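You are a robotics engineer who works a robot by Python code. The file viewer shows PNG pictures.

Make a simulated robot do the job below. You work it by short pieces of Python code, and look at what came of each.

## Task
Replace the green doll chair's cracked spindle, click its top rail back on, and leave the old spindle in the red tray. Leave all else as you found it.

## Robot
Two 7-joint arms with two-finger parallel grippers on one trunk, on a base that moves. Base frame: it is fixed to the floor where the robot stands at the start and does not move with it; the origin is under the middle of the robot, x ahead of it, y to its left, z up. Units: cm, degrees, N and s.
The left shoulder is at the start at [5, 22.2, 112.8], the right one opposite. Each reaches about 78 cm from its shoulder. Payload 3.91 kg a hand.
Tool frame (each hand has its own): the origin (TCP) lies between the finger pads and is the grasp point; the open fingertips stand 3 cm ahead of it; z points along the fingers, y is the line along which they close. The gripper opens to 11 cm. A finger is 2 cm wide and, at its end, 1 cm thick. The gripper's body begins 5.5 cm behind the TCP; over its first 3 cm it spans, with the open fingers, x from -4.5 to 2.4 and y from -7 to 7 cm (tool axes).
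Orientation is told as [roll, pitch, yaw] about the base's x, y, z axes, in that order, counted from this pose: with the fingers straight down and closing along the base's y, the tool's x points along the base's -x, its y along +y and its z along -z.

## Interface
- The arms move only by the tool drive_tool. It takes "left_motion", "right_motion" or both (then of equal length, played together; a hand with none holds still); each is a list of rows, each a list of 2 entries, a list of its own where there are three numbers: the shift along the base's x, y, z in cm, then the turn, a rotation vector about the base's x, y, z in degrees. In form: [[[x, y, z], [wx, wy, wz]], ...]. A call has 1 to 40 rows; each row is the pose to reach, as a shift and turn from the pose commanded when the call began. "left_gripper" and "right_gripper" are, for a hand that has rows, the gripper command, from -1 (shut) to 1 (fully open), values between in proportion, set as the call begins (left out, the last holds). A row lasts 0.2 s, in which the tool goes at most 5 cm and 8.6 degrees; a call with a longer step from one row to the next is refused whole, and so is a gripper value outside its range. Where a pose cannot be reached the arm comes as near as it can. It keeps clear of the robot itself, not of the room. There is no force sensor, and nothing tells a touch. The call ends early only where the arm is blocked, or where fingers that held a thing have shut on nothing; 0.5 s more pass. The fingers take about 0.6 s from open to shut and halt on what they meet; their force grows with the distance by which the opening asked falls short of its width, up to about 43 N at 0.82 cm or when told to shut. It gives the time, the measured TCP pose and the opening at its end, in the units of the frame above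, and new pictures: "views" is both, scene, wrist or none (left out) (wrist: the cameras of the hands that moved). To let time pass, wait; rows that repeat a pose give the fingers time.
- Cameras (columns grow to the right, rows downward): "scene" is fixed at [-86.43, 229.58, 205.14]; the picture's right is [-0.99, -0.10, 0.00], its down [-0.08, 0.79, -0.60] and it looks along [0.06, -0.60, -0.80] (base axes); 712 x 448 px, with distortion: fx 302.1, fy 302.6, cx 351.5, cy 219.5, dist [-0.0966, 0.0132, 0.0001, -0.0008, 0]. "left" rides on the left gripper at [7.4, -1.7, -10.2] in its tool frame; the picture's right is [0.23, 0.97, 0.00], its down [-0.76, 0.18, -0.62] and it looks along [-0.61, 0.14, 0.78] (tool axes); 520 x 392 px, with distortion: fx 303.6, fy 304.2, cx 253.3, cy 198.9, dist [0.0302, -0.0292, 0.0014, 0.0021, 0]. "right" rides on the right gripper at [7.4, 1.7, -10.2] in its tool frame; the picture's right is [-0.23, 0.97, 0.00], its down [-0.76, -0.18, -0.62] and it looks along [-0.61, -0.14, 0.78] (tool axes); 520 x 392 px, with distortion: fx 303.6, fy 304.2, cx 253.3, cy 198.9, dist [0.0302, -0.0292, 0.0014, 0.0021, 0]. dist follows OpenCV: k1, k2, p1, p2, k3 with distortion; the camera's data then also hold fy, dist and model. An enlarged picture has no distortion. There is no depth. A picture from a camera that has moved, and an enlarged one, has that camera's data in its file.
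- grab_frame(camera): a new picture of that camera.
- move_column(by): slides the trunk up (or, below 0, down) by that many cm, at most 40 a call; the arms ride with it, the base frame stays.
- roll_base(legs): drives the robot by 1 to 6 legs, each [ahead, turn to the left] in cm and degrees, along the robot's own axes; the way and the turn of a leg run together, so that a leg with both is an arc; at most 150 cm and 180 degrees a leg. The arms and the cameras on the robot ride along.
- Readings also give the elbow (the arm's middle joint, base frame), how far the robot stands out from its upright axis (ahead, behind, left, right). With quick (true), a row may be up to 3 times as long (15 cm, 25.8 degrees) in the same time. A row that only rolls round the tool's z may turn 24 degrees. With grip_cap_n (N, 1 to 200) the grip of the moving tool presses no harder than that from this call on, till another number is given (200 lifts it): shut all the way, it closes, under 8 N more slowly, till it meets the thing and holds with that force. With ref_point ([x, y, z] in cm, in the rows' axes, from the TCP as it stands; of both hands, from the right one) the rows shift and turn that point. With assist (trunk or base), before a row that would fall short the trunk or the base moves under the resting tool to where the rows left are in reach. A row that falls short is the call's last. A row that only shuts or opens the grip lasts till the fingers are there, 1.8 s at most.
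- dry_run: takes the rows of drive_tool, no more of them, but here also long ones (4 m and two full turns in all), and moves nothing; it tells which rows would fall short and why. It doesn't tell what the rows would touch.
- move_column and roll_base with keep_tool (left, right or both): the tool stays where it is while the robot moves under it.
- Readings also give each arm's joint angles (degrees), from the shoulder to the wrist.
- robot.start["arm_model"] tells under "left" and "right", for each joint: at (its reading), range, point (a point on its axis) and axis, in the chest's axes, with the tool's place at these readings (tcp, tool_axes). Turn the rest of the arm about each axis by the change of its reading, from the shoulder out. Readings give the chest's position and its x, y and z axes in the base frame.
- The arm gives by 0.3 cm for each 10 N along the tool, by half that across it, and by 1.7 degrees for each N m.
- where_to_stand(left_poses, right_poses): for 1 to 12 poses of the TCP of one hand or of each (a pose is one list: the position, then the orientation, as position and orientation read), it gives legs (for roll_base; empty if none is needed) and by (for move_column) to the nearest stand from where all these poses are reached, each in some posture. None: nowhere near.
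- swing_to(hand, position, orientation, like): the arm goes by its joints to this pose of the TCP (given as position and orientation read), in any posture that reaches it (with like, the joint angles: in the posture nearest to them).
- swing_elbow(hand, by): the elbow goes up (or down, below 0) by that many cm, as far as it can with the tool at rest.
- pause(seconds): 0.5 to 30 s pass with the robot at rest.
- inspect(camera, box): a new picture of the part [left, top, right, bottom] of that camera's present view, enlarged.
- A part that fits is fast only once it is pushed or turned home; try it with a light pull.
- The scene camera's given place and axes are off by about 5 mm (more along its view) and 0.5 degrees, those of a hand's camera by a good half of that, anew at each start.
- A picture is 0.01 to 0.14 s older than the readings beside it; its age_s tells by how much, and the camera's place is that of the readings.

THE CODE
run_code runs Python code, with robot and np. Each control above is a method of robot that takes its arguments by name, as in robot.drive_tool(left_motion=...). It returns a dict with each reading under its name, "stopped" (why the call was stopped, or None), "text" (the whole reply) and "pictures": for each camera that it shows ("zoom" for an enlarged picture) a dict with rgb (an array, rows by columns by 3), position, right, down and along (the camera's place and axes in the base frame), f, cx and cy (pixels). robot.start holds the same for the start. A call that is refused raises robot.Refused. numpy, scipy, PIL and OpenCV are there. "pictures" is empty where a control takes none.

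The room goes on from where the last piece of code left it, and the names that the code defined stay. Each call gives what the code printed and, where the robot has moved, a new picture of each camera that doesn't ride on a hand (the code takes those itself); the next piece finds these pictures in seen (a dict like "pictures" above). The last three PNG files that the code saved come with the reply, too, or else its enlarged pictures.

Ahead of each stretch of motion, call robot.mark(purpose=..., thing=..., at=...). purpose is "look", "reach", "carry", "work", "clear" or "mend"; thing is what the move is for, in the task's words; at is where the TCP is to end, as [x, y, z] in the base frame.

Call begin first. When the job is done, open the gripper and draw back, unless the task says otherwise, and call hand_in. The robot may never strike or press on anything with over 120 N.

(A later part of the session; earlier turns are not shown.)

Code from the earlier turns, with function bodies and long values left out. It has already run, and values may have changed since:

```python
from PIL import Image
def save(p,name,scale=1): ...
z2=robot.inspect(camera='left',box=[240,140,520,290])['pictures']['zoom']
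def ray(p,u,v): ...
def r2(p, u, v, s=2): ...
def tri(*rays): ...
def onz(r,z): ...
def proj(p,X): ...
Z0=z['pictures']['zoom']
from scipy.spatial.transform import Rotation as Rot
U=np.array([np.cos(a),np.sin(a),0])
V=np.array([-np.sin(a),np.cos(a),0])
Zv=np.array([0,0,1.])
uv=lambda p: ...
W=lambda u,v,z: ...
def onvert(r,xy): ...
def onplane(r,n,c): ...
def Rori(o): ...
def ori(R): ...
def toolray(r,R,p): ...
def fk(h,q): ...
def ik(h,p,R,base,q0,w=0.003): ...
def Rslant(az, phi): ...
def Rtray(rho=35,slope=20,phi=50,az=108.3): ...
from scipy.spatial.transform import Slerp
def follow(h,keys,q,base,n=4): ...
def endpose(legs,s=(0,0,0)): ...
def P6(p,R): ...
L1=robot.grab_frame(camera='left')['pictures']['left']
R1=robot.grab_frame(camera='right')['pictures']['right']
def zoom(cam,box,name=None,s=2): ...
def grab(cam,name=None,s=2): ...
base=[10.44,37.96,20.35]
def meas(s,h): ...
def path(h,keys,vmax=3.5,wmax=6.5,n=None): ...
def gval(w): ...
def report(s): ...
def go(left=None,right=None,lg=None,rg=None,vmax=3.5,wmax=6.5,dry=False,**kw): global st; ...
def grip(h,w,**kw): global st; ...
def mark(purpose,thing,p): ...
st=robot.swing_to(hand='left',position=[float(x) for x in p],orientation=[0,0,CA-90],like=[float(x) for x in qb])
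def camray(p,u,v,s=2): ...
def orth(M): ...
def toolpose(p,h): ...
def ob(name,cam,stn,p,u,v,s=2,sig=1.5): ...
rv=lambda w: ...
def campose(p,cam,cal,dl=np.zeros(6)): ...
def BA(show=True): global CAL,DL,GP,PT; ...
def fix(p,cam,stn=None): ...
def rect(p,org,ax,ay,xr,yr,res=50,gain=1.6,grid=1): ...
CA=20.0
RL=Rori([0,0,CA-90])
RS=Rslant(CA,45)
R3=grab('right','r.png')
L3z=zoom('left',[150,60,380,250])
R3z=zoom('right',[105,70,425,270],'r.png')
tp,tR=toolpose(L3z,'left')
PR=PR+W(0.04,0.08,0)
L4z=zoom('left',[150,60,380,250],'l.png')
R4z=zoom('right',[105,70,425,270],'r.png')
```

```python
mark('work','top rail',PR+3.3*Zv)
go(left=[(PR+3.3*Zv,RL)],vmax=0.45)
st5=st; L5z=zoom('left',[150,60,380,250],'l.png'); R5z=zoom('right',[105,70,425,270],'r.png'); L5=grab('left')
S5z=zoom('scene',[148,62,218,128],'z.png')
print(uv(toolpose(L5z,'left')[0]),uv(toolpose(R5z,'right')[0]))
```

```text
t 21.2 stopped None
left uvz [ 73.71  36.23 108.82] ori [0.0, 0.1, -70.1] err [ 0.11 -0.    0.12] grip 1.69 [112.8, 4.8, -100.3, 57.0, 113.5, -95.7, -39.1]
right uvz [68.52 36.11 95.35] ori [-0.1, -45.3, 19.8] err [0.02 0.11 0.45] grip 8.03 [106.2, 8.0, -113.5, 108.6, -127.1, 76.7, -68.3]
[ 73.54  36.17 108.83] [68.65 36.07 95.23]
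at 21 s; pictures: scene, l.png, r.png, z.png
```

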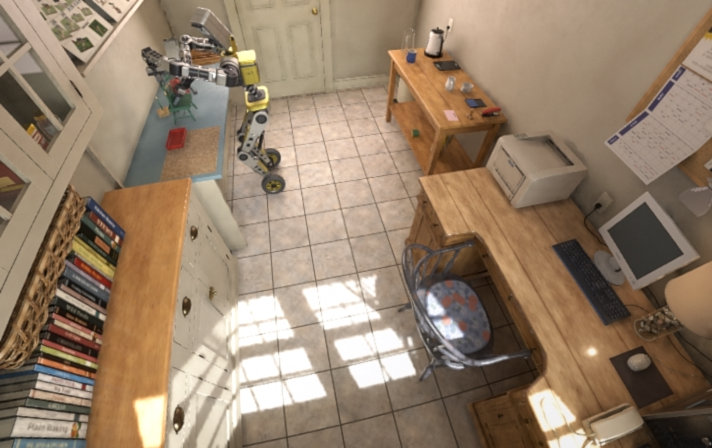

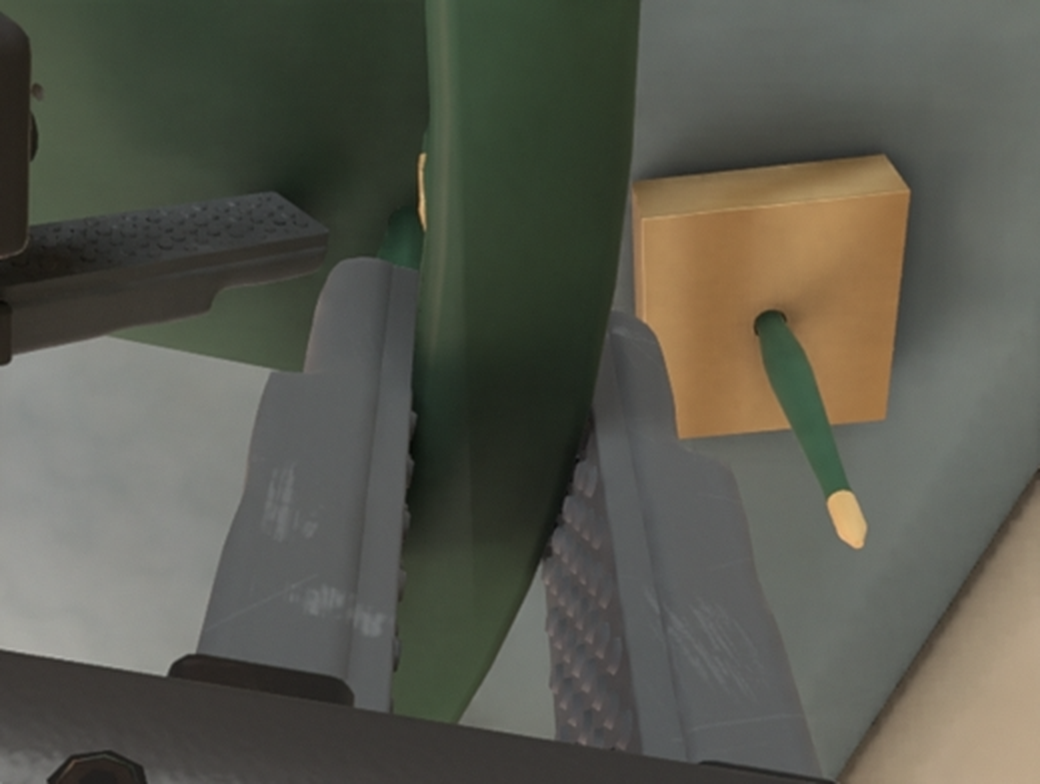

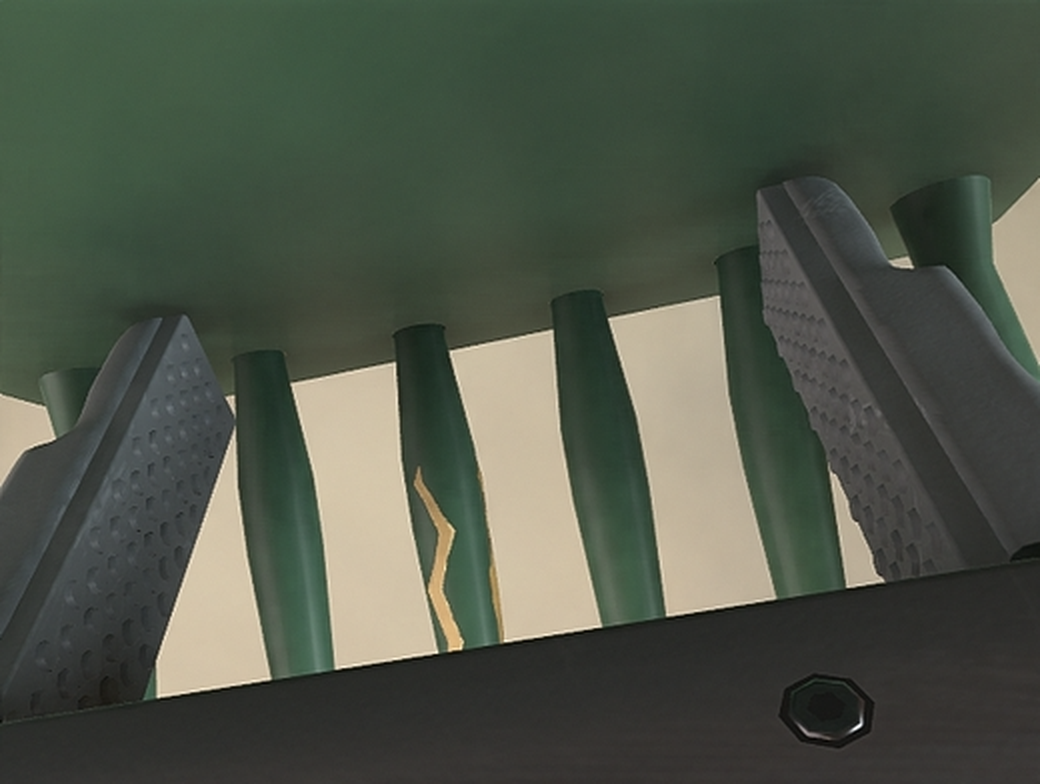

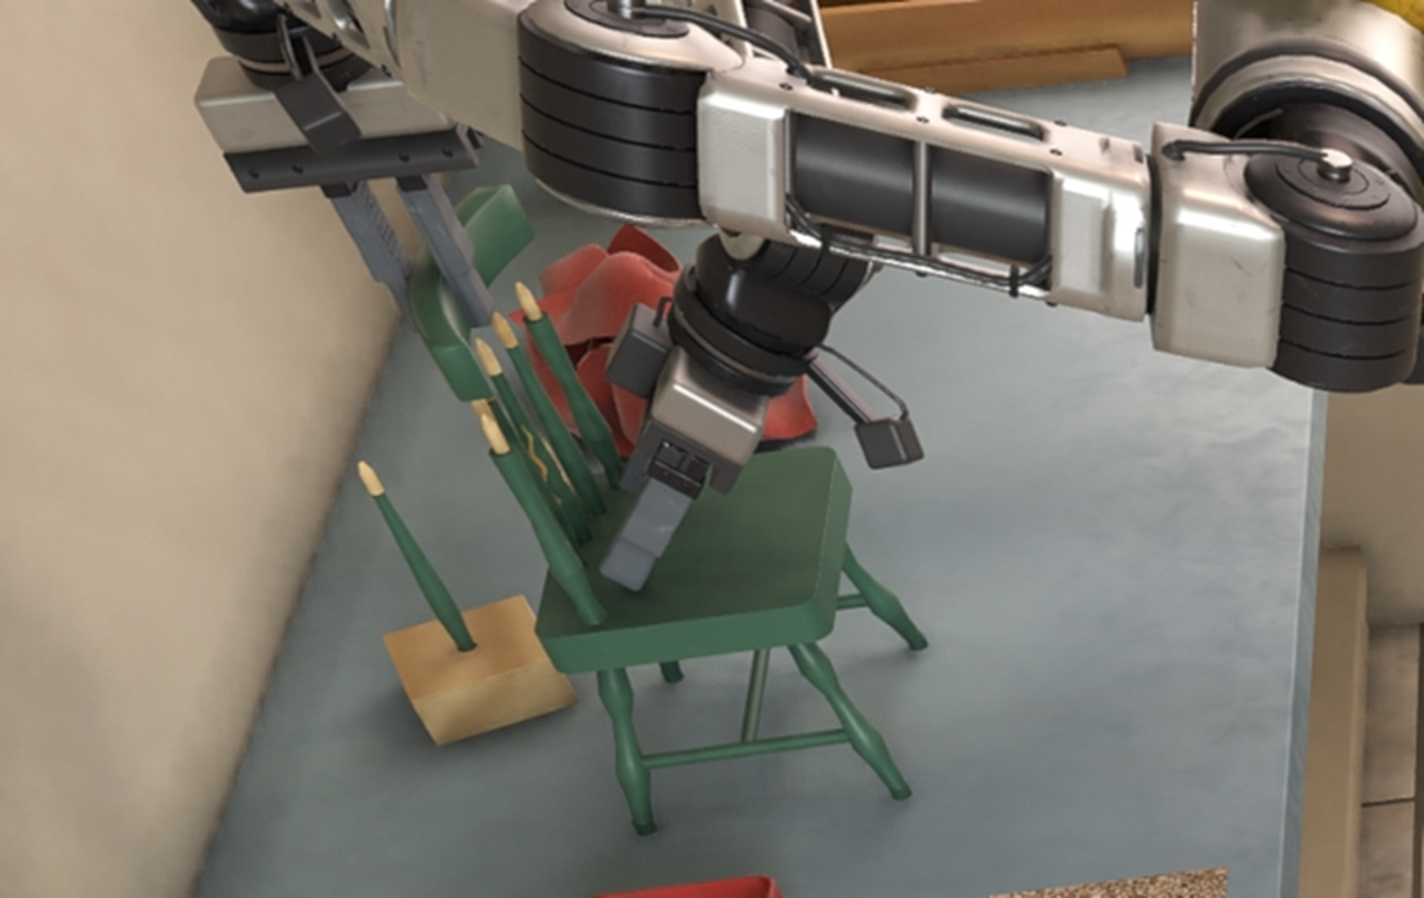

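```python
tp,tR=toolpose(L5z,'left'); q=fix(L5z,'left')
for (u,v) in [(419,268),(384,260),(340,263),(322,290),(303,372),(270,372),(250,480),(197,653),(392,708)]: print(onplane(toolray(r2(q,u,v),tR,tp),[1,0,0],0.97))
for n,l in {'t1':[(z2,'left','0',986,266,2),(L1,'left','1',458,293,2),(Z0,'scene',None,363,322,1)],'t2':[(z2,'left','0',912,418,2),(L1,'left','1',436,395,2),(Z0,'scene',None,298,329,1)],'t3':[(R1,'right','1',775,176,2),(Z0,'scene',None,370,262,1)]}.items():
    x,e=tri(*[r2(fix(p,c_,s_),u,v,sc) for p,c_,s_,u,v,sc in l]); print(n,uv(x),e)
print(uv(onz(r2(fix(Z0,'scene'),311,267,1),83)))
Image.fromarray(rect(fix(R5z,'right'),W(73.55,0,0),V,Zv,(28,44),(91,99),res=70,grid=.5)).save('z.png')
Image.fromarray(rect(fix(Z0,'scene'),W(0,0,83),V,U,(48,80),(58,84),res=30,grid=2,gain=1.2)).save('z2.png')
tp,tR=toolpose(R3,'right'); q=fix(R3,'right')
for ph in (45,50):
  for d in (6,7,8,8.5): print(ph,d,proj(q,tp+tR@(np.array([0,0,2.1])+d*np.array([np.sin(np.radians(ph)),0,np.cos(np.radians(ph))]))))
```

```text
[ 0.97 -0.95  3.01]
[ 0.97 -1.36  3.02]
[ 0.97 -1.84  2.7 ]
[ 0.97 -1.97  1.97]
[ 0.97 -1.99  0.2 ]
[ 0.97 -2.29  0.08]
[ 0.97 -2.23 -1.7 ]
[ 0.97 -2.3  -3.86]
[ 0.97 -0.91 -4.08]
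t1 [64.75 72.97 82.57] [0.81, 0.55, 0.26]
t2 [75.67 73.24 82.83] [0.18, 0.24, 0.06]
t3 [65.53 54.25 82.48] [0.11, 0.11]
[76.12 54.34 83.  ]
45 6 [[230.08  31.6 ]]
45 7 [[226.88  12.03]]
45 8 [[223.73  -7.17]]
45 8.5 [[222.19 -16.62]]
50 6 [[227.44  24.65]]
50 7 [[223.67   3.1 ]]
50 8 [[219.93 -18.27]]
50 8.5 [[218.07 -28.86]]
at 21 s; pictures: z.png, z2.png
```

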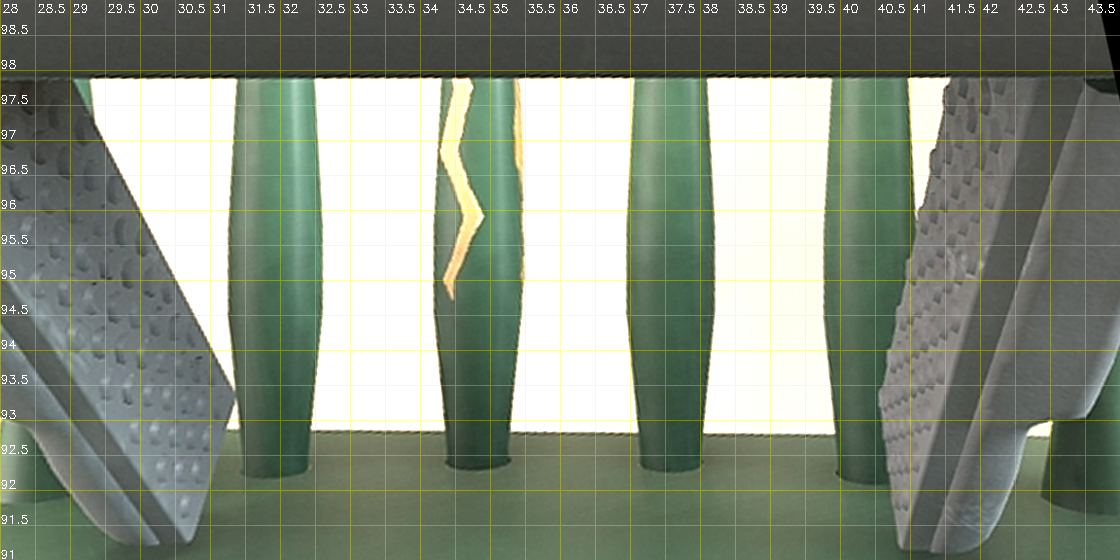

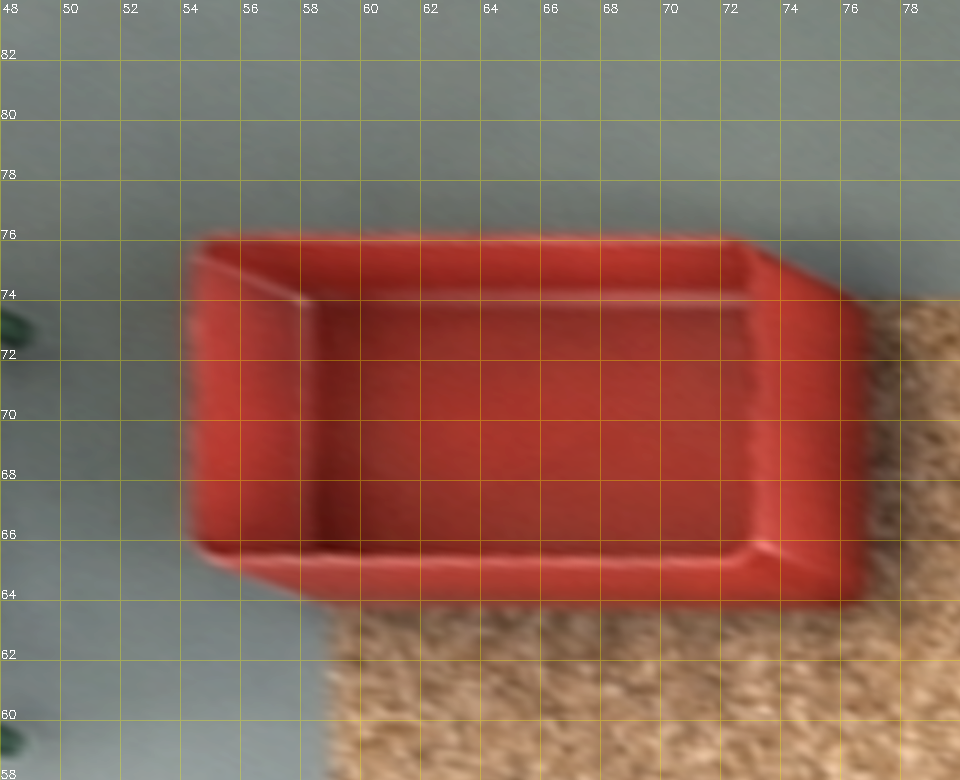

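```python
PARK=W(68,76,116)
mark('carry','top rail',PARK)
go(left=[(PR+7*Zv,RL),(W(73.5,41,116),RL)],right=[(W(68.5,36.0,96.0),RS),(W(68.7,35.7,97.3),RS)],vmax=2.5)
SP=W(73.58,34.8,98.15); ZC=1.8
PG=SP-ZC*RS[:,2]; FW=np.array([np.cos(np.radians(CA)),np.sin(np.radians(CA)),0])
mark('reach','cracked spindle',PG)
go(left=[(PARK,RL)],right=[(PG-2.5*FW,RS)],rg=1.75)
st6=st; R6=grab('right','r.png'); L6=grab('left','l.png'); R6z=zoom('right',[100,20,420,260])
tp,tR=toolpose(R6z,'right'); print(uv(tp))
Image.fromarray(rect(fix(R6z,'right'),np.r_[(tp+3.77*FW)[:2],0],tR[:,1],Zv,(-6,6),(91,103),res=80,grid=.5)).save('z.png')
```

```text
t 22.9 stopped None
left uvz [ 73.59  40.96 116.03] ori [0.0, 0.1, -70.1] err [ 0.09 -0.04  0.03] grip 1.69 [119.0, 8.5, -98.3, 52.5, 115.3, -104.5, -45.3]
right uvz [68.73 35.74 97.38] ori [0.2, -44.8, 19.8] err [0.03 0.04 0.08] grip 8.02 [108.4, 9.6, -111.7, 109.2, -124.1, 76.8, -70.7]
t 26.0 stopped None
left uvz [ 68.19  75.97 116.02] ori [-0.1, 0.1, -70.1] err [ 0.19 -0.03  0.02] grip 1.72 [124.1, 52.6, -101.8, 63.4, 101.6, -113.1, -79.4]
right uvz [69.7  34.76 99.33] ori [0.3, -44.8, 19.8] err [-0.11  0.07 -0.09] grip 1.78 [111.7, 12.1, -111.2, 109.1, -120.9, 75.1, -74.0]
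[69.84 34.75 99.35]
at 26 s; pictures: scene, r.png, l.png, z.png
```

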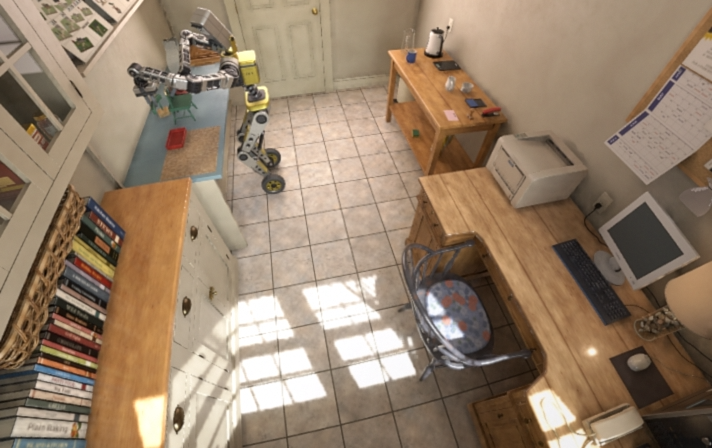

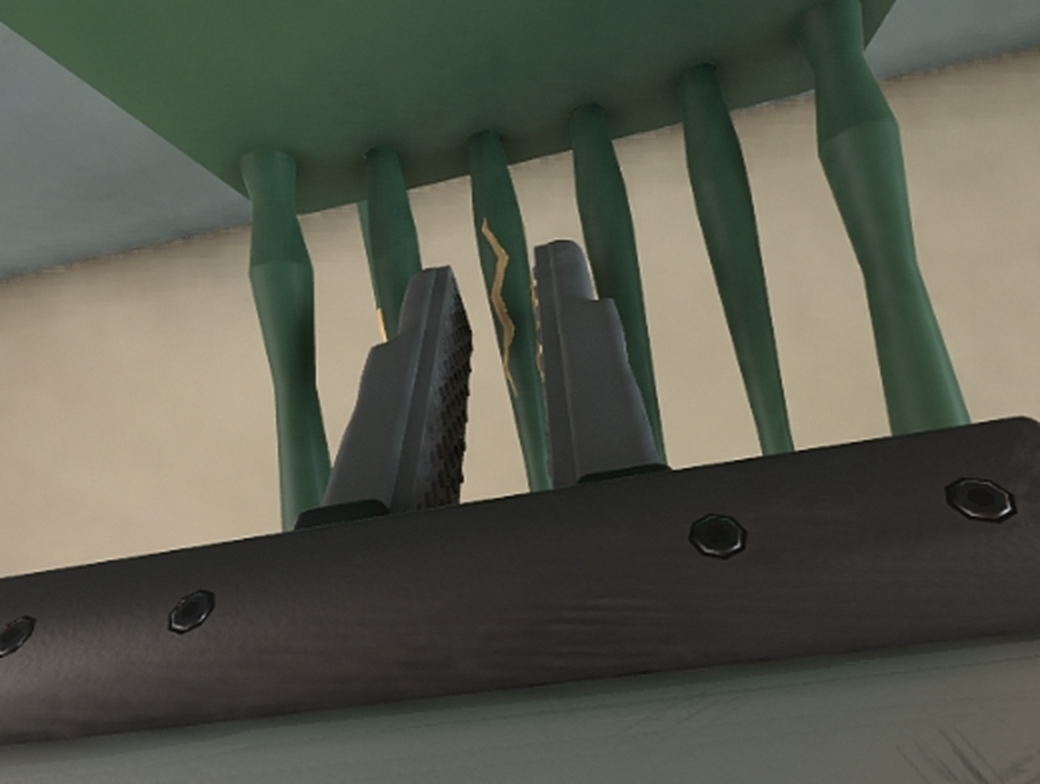

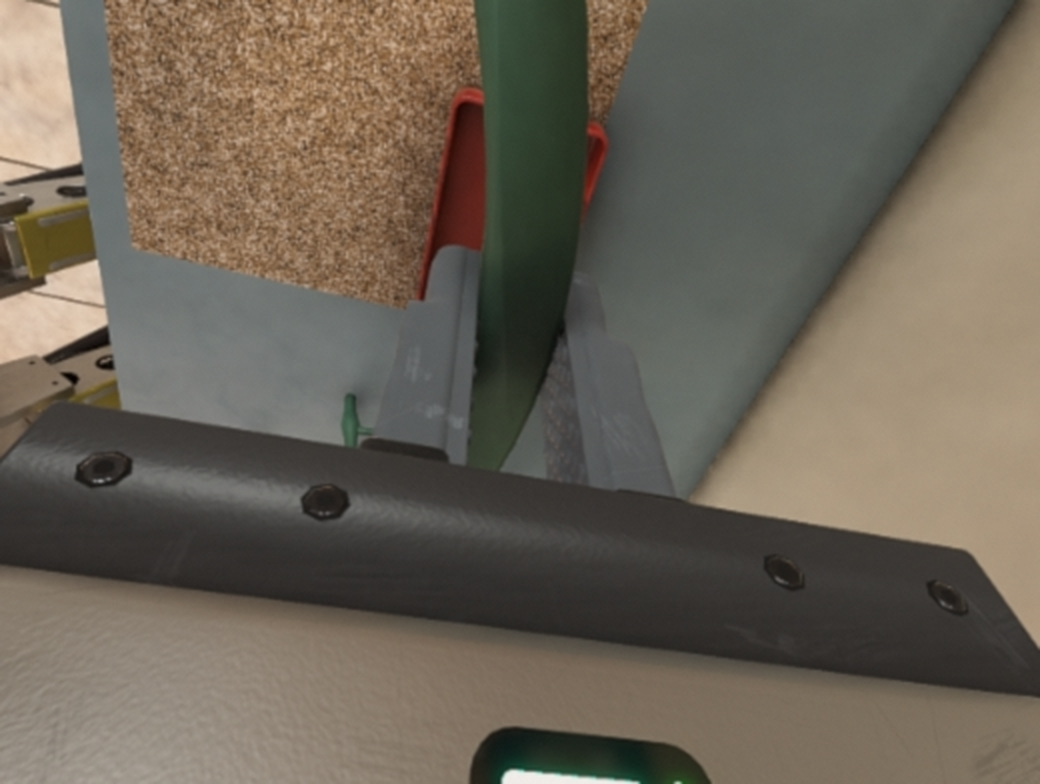

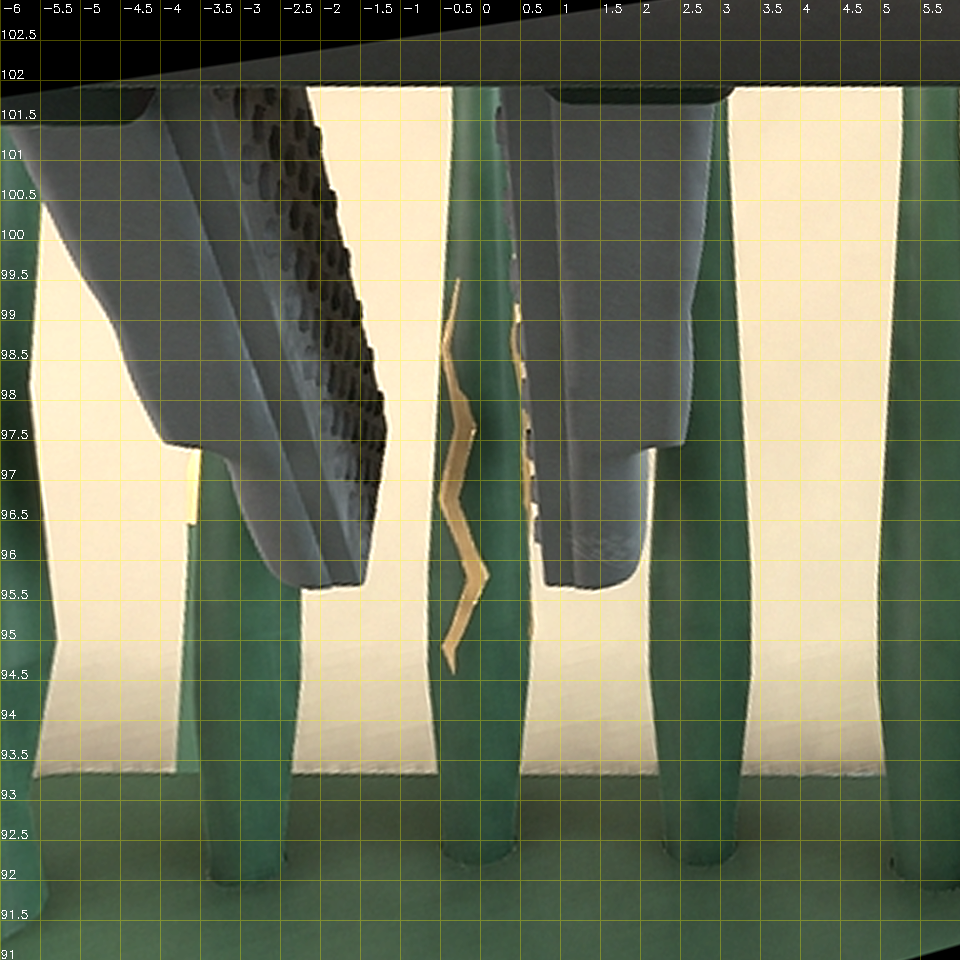

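```python
PG=PG-0.02*V
go(right=[(PG,RS)],vmax=1.2)
R7a=zoom('right',[100,0,420,240])
grip('right',0,grip_cap_n=25)
R7=zoom('right',[100,0,420,240],'r.png'); R7h=zoom('right',[150,0,330,110]); print(uv(toolpose(R7,'right')[0]))
mark('work','cracked spindle',PG+3.2*Zv)
go(right=[(PG+0.8*Zv,RS)],vmax=0.5)
R8=zoom('right',[100,0,420,240],'z.png'); S8=zoom('scene',[148,62,218,128],'z2.png')
```

```text
t 27.3 stopped None
left uvz [ 68.19  75.99 115.99] ori [-0.1, 0.1, -70.1] err [ 0.19 -0.01 -0.01] grip 1.72 [124.1, 52.6, -101.8, 63.4, 101.6, -113.0, -79.4]
right uvz [72.27 34.64 99.4 ] ori [0.2, -44.8, 19.8] err [-0.04 -0.1  -0.02] grip 1.78 [110.6, 11.9, -111.6, 103.7, -120.7, 72.4, -78.2]
t 28.1 stopped None
left uvz [ 68.19  75.99 116.  ] ori [-0.1, 0.1, -70.1] err [ 0.19 -0.01  0.  ] grip 1.72 [124.1, 52.6, -101.8, 63.4, 101.6, -113.0, -79.4]
right uvz [72.26 34.66 99.37] ori [-0.1, -45.1, 19.9] err [-0.05 -0.08 -0.05] grip 1.05 [110.6, 11.8, -111.7, 103.9, -121.2, 72.5, -77.9]
[72.36 34.81 99.35]
t 29.2 stopped None
left uvz [ 68.19  75.99 116.  ] ori [-0.1, 0.1, -70.1] err [ 0.19 -0.01  0.  ] grip 1.72 [124.1, 52.6, -101.8, 63.4, 101.6, -113.0, -79.4]
right uvz [ 72.29  34.76 100.22] ori [0.0, -45.1, 19.9] err [-0.02  0.02 -0.  ] grip 1.05 [111.5, 12.1, -111.1, 103.8, -120.0, 72.8, -78.8]
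at 29 s; pictures: scene, r.png, z.png, z2.png
```

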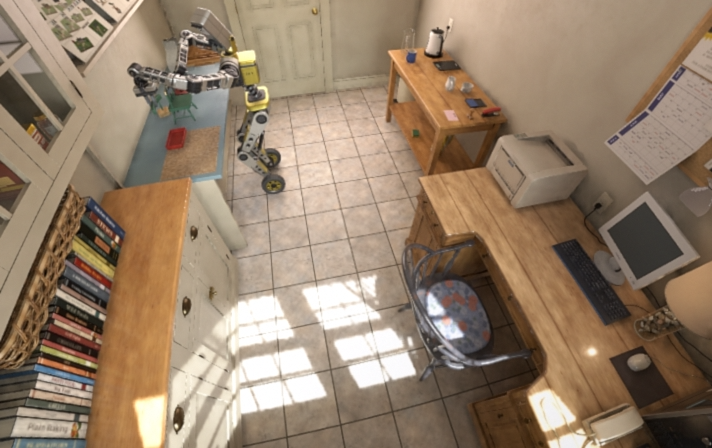

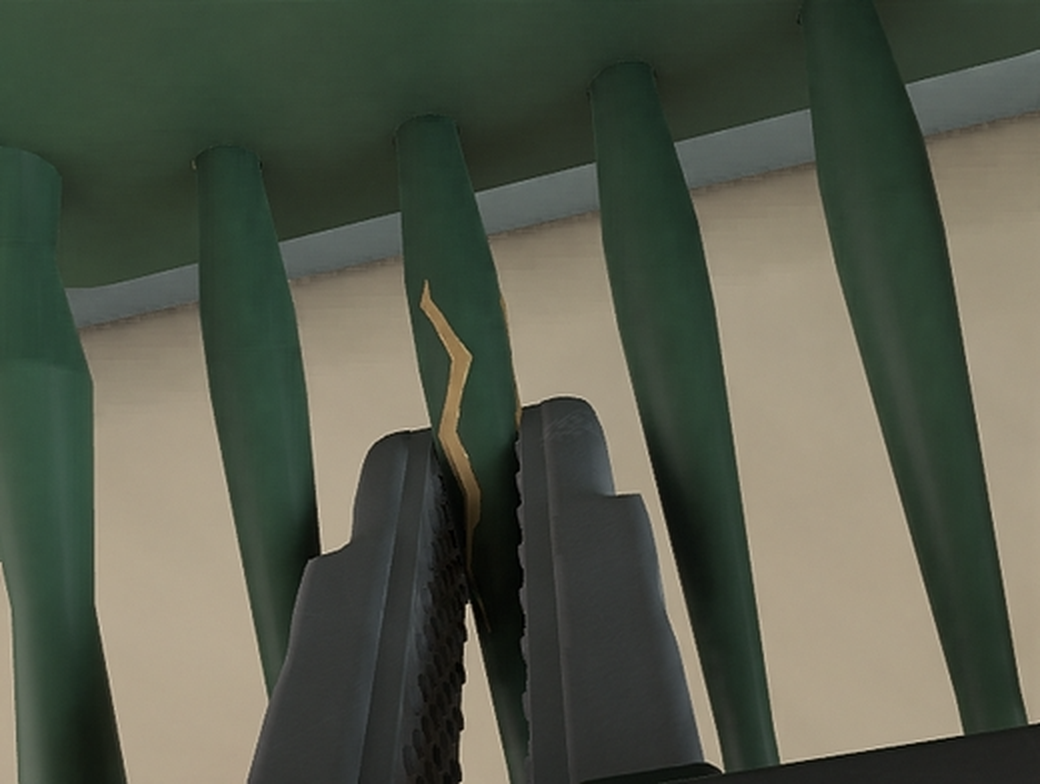

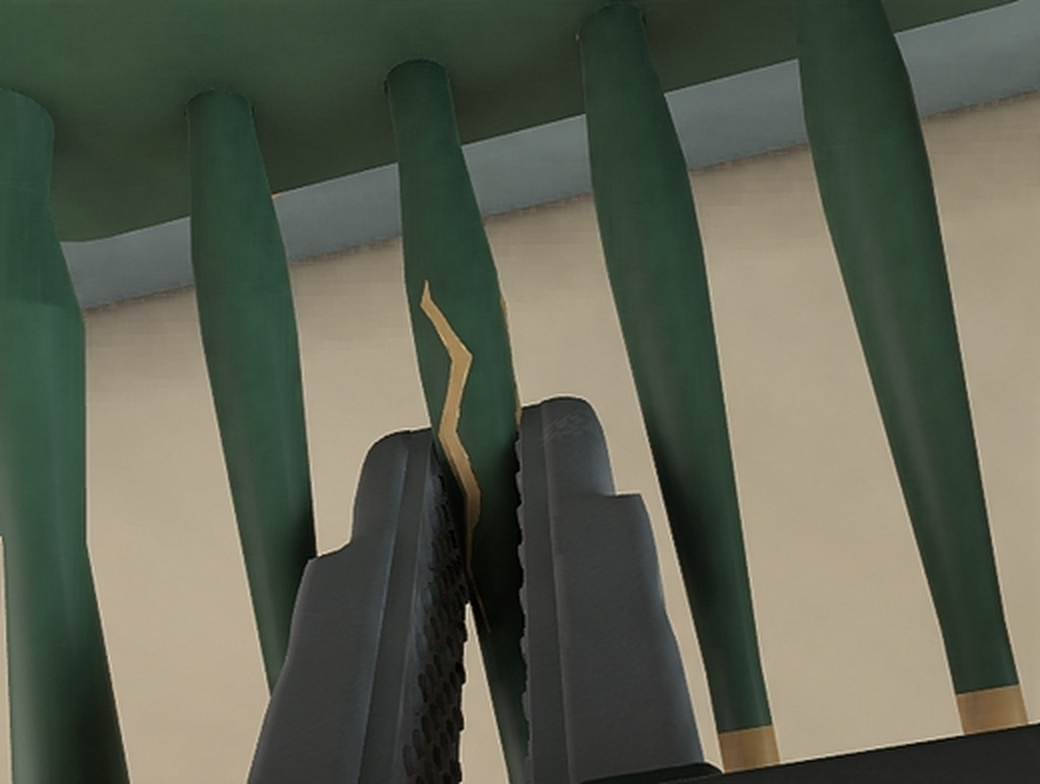

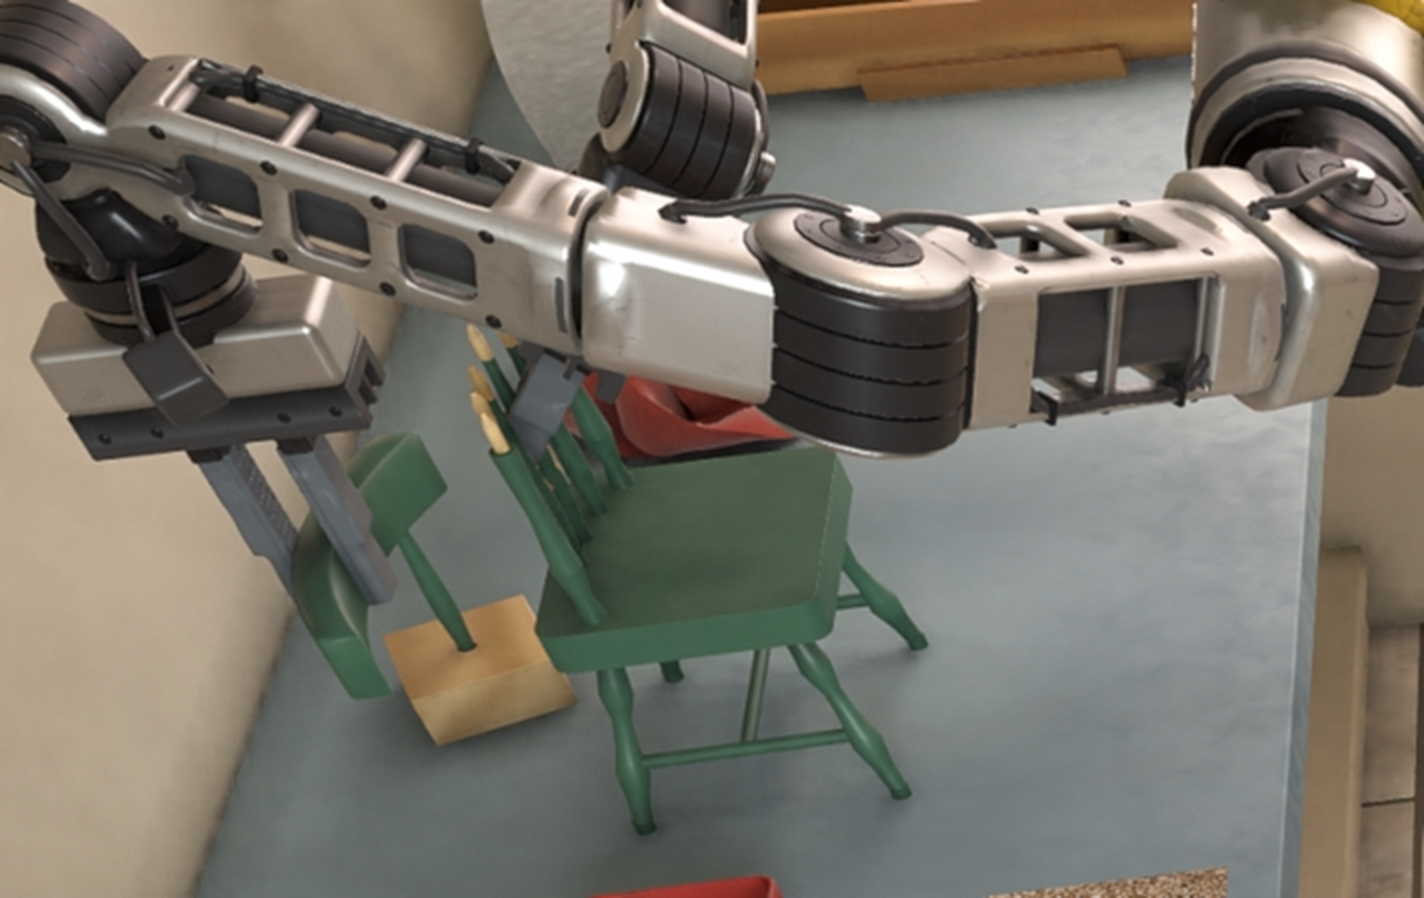

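```python
RT=Rtray(40,17,45,18.3+76); GT=W(69.8,62.6,83.5); PTR=GT-ZC*RT[:,2]
def mix(Ra,Rb,t): return Slerp([0,1],Rot.from_matrix([Ra,Rb]))(t).as_matrix()
keys=[(PG+4*Zv,RS),(W(65.5,36,104.2),RS),(W(64,48,103),mix(RS,RT,.5)),(W(68,60,92),RT),(PTR,RT)]
print(ori(RT),uv(PTR))
follow('right',keys,np.array(st['right_joint angles']),base,2)
go(right=keys,dry=True)
```

```text
[ 40.3   18.14 -57.13] [68.78 61.89 84.8 ]
   [ 116.   12. -107.  109. -115.   78.  -77.] 0.0 [ 54.   7. 125.] [ 55.  35. 117.]
   [ 118.   11. -105.  114. -113.   81.  -72.] 0.0 [ 54.   8. 126.] [ 52.  36. 118.]
   [ 112.    3.  -99.  104. -111.   81.  -53.] 0.0 [ 55.  12. 124.] [ 53.  40. 118.]
   [ 107.   -4.  -95.   95. -112.   79.  -33.] 0.0 [ 56.  16. 121.] [ 53.  44. 118.]
   [  96.  -12.  -97.   82. -122.   71.  -15.] 0.0 [ 56.  20. 115.] [ 55.  48. 112.]
   [  84.  -21.  -98.   64. -132.   60.    3.] 0.0 [ 54.  24. 110.] [ 57.  53. 106.]
   [  72.  -23.  -91.   58. -144.   60.   -3.] 0.07 [ 52.  25. 105.] [ 58.  53. 102.]
   [  66.  -23.  -90.   54. -150.   55.   -5.] 1.14 [ 51.  25. 102.] [58. 53. 98.]
23 right hand would fall short: row 21, 22, 23 (row 21: joint 2 at its end (1 is at the shoulder); short by 0.4 cm and 0.0 degrees; no clear posture reaches the last pose from here; it does with the tool turned by [11.0, 4.0, 9.0] degrees about the base axes; with assist the robot looks for a place from which the rows are in reach)
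at 29 s; pictures: scene
```

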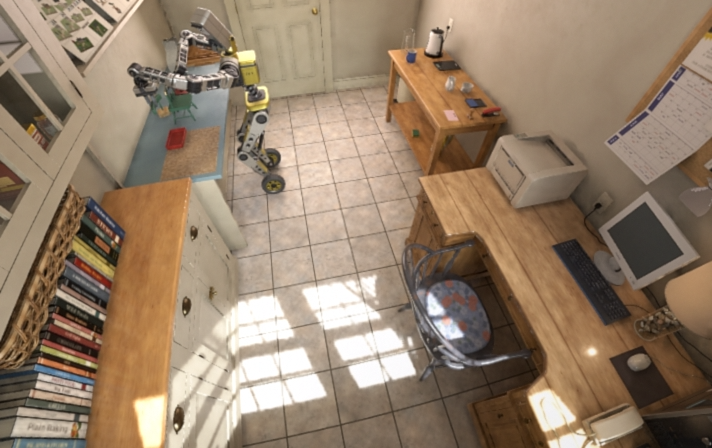

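```python
for rho,sl_,az,g in [(38,15,90,(69,62.2,83.3)),(38,12,92,(69,62.0,83.0))]:
    RT=Rtray(rho,sl_,45,18.3+az); GT=W(*g); PTR=GT-ZC*RT[:,2]
    keys=[(PG+4*Zv,RS),(W(65.5,36,104.2),RS),(W(64,48,103),mix(RS,RT,.5)),(W(67.5,59.5,92),RT),(PTR,RT)]
    print(ori(RT),uv(PTR)); follow('right',keys,np.array(st['right_joint angles']),base,1); go(right=keys,dry=True)
```

```text
[ 39.51  20.81 -43.94] [68.22 61.23 84.6 ]
   [ 118.   11. -105.  114. -113.   81.  -72.] 0.0 [ 54.   8. 126.] [ 52.  36. 118.]
   [ 106.   -2.  -94.   95. -109.   75.  -42.] 0.0 [ 56.  15. 121.] [ 54.  43. 119.]
   [  81.  -14.  -94.   70. -128.   51.  -12.] 0.0 [ 55.  21. 108.] [ 59.  49. 106.]
   [  73.  -20.  -99.   56. -132.   43.  -14.] 0.0 [ 53.  24. 104.] [60. 51. 98.]
22 every row is in reach
[ 41.03  23.45 -41.37] [68.25 60.94 84.25]
   [ 118.   11. -105.  114. -113.   81.  -72.] 0.0 [ 54.   8. 126.] [ 52.  36. 118.]
   [ 106.   -0.  -94.   96. -109.   73.  -43.] 0.0 [ 56.  14. 121.] [ 54.  43. 119.]
   [  79.  -12.  -93.   71. -129.   48.  -13.] 0.0 [ 56.  20. 107.] [ 60.  48. 105.]
   [  71.  -17.  -98.   58. -133.   39.  -16.] 0.0 [ 53.  22. 103.] [60. 50. 97.]
22 every row is in reach
at 29 s; pictures: scene
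```

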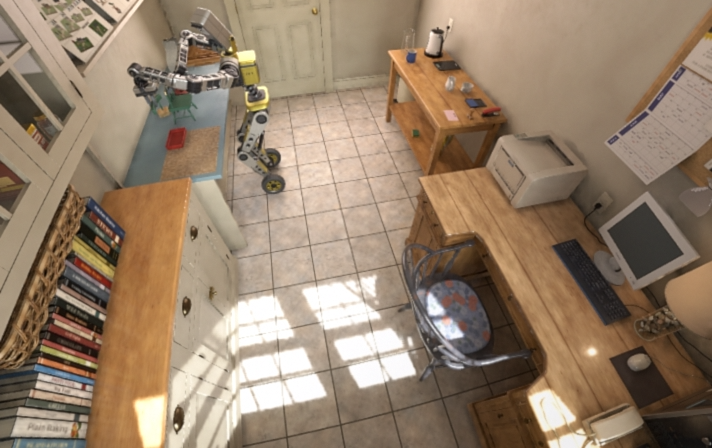

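```python
RT=Rtray(38,16,45,18.3+89); GT=W(69,62.4,83.4); PTR=GT-ZC*RT[:,2]
keys=[(PG+4*Zv,RS),(W(65.5,36,104.2),RS),(W(64,48,103),mix(RS,RT,.5)),(W(67.5,60,93),RT),(PTR+3.5*Zv,RT)]
mark('carry','old spindle',PTR)
go(right=keys,vmax=2.5)
print(uv(st['right_elbow']))
R9=grab('right','r.png'); L9=grab('left','l.png'); S9=zoom('scene',[145,85,225,160],'z.png')
```

```text
t 34.4 stopped None
left uvz [ 68.2   75.99 116.  ] ori [-0.1, 0.1, -70.1] err [ 0.2  -0.01  0.  ] grip 1.72 [124.1, 52.6, -101.8, 63.4, 101.6, -113.0, -79.4]
right uvz [68.22 61.53 88.29] ori [39.1, 20.0, -45.2] err [0.02 0.06 0.08] grip 1.05 [78.0, -20.3, -97.7, 58.0, -127.8, 47.0, -13.7]
[ 53.78  23.82 106.97]
at 34 s; pictures: scene, r.png, l.png, z.png
```

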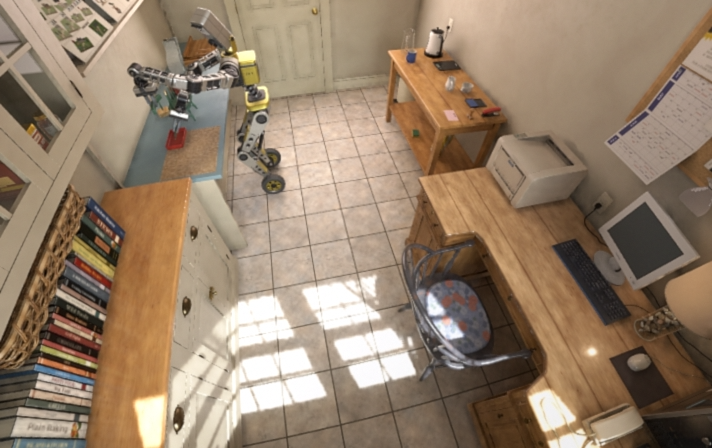

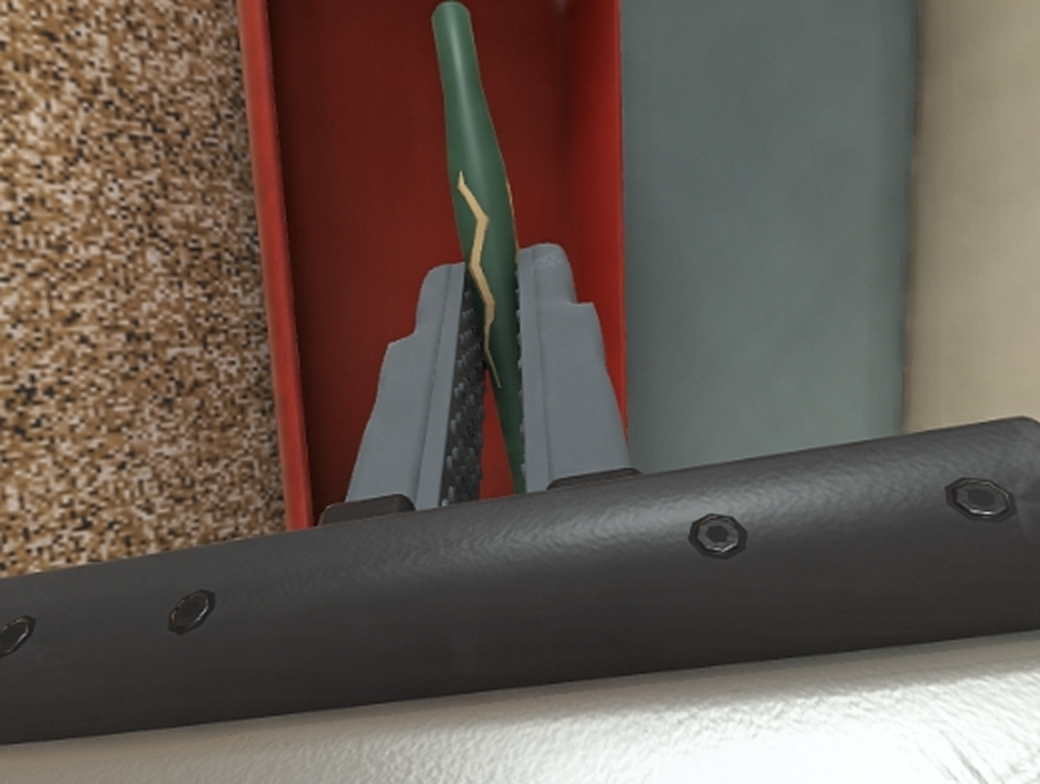

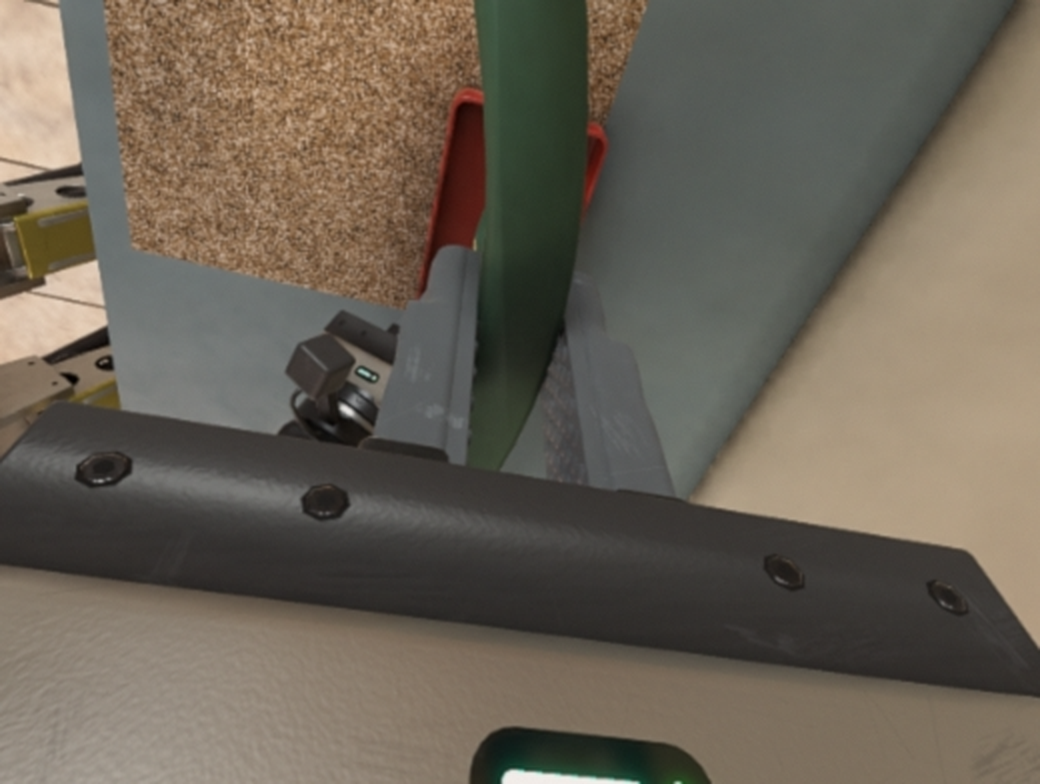

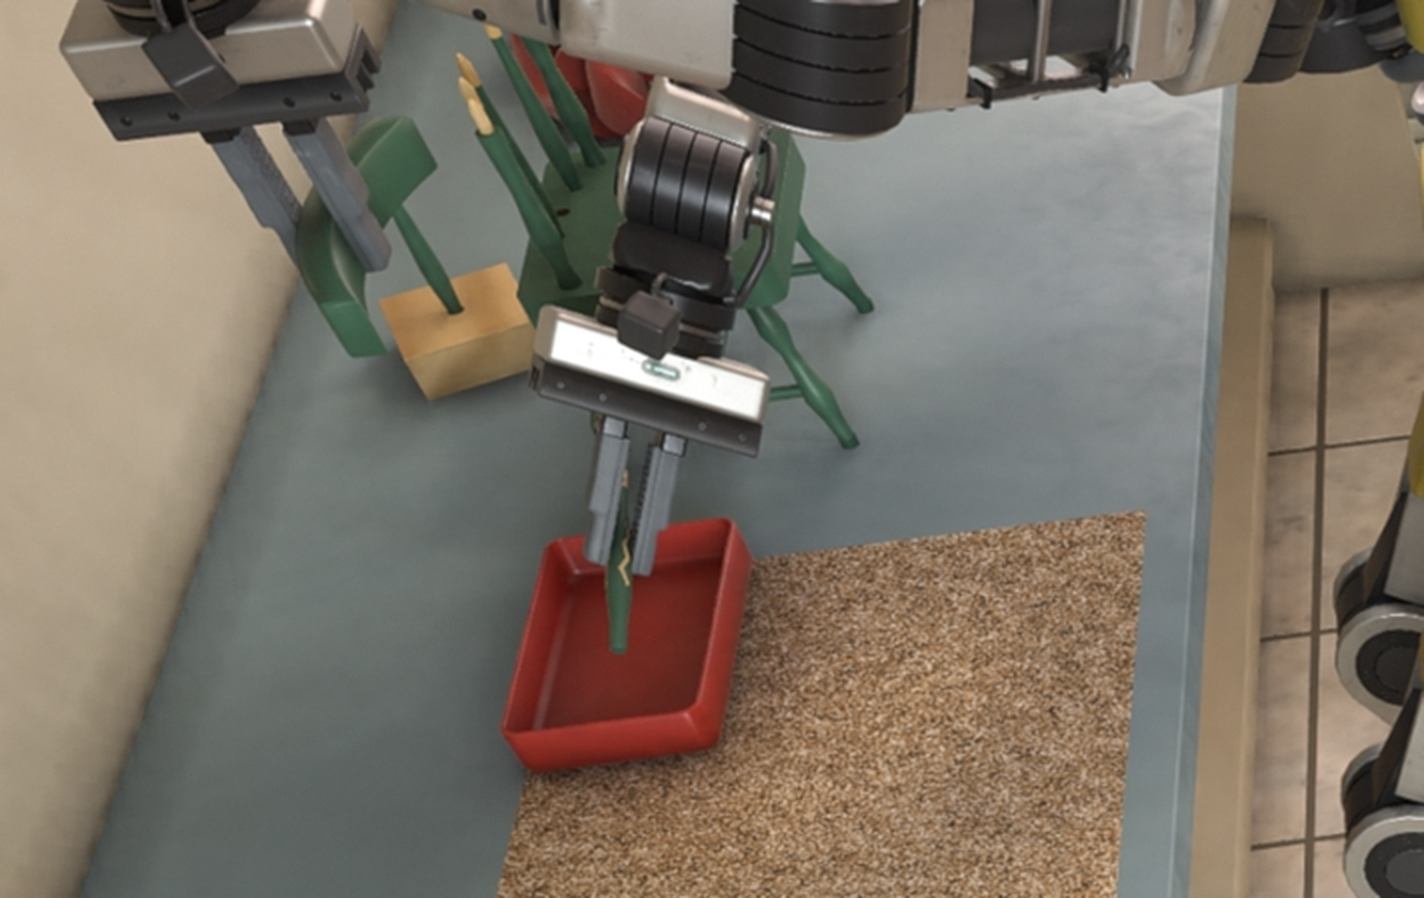

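```python
R9z=zoom('right',[180,0,280,75]); save(R9z,'z2.png',2)
q=fix(R9,'right'); tp,tR=toolpose(R9,'right')
print('rim',uv(onz(r2(q,280,300),83)),uv(onz(r2(q,622,200),83)))
x,e=tri(r2(q,450,16),r2(fix(S9,'scene'),618,650)); print('tip',uv(x),e,tR.T@(x-tp))
GT=W(70.1,62.6,83.1); PTR=GT-ZC*RT[:,2]
go(right=[(PTR,RT)],dry=True)
mark('carry','old spindle',PTR)
go(right=[(PTR,RT)],vmax=1.5)
if st['stopped'] is None:
    mark('clear','old spindle',PTR)
    grip('right',3.0)
R10=grab('right','r.png'); S10=zoom('scene',[145,85,225,160],'z.png')
```

```text
rim [65.09 63.1  83.  ] [75.77 66.05 83.  ]
tip [69.08 69.39 84.97] [0.05, 0.05] [5.15 0.02 6.89]
4 every row is in reach
t 35.7 stopped None
left uvz [ 68.2   75.99 116.  ] ori [0.0, 0.1, -70.1] err [ 0.2  -0.01  0.  ] grip 1.72 [124.1, 52.6, -101.8, 63.4, 101.6, -113.0, -79.4]
right uvz [69.37 61.7  84.41] ori [39.1, 20.0, -45.2] err [ 0.07  0.03 -0.  ] grip 1.05 [73.4, -22.8, -99.9, 49.5, -127.9, 41.6, -17.2]
t 36.3 stopped None
left uvz [ 68.19  75.99 116.  ] ori [0.0, 0.1, -70.1] err [ 0.19 -0.01  0.  ] grip 1.72 [124.1, 52.6, -101.8, 63.4, 101.6, -113.0, -79.4]
right uvz [69.36 61.7  84.41] ori [39.1, 20.0, -45.2] err [ 0.06  0.03 -0.  ] grip 3.06 [73.4, -22.9, -100.0, 49.5, -127.9, 41.6, -17.3]
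at 37 s; pictures: scene, z2.png, r.png, z.png
```

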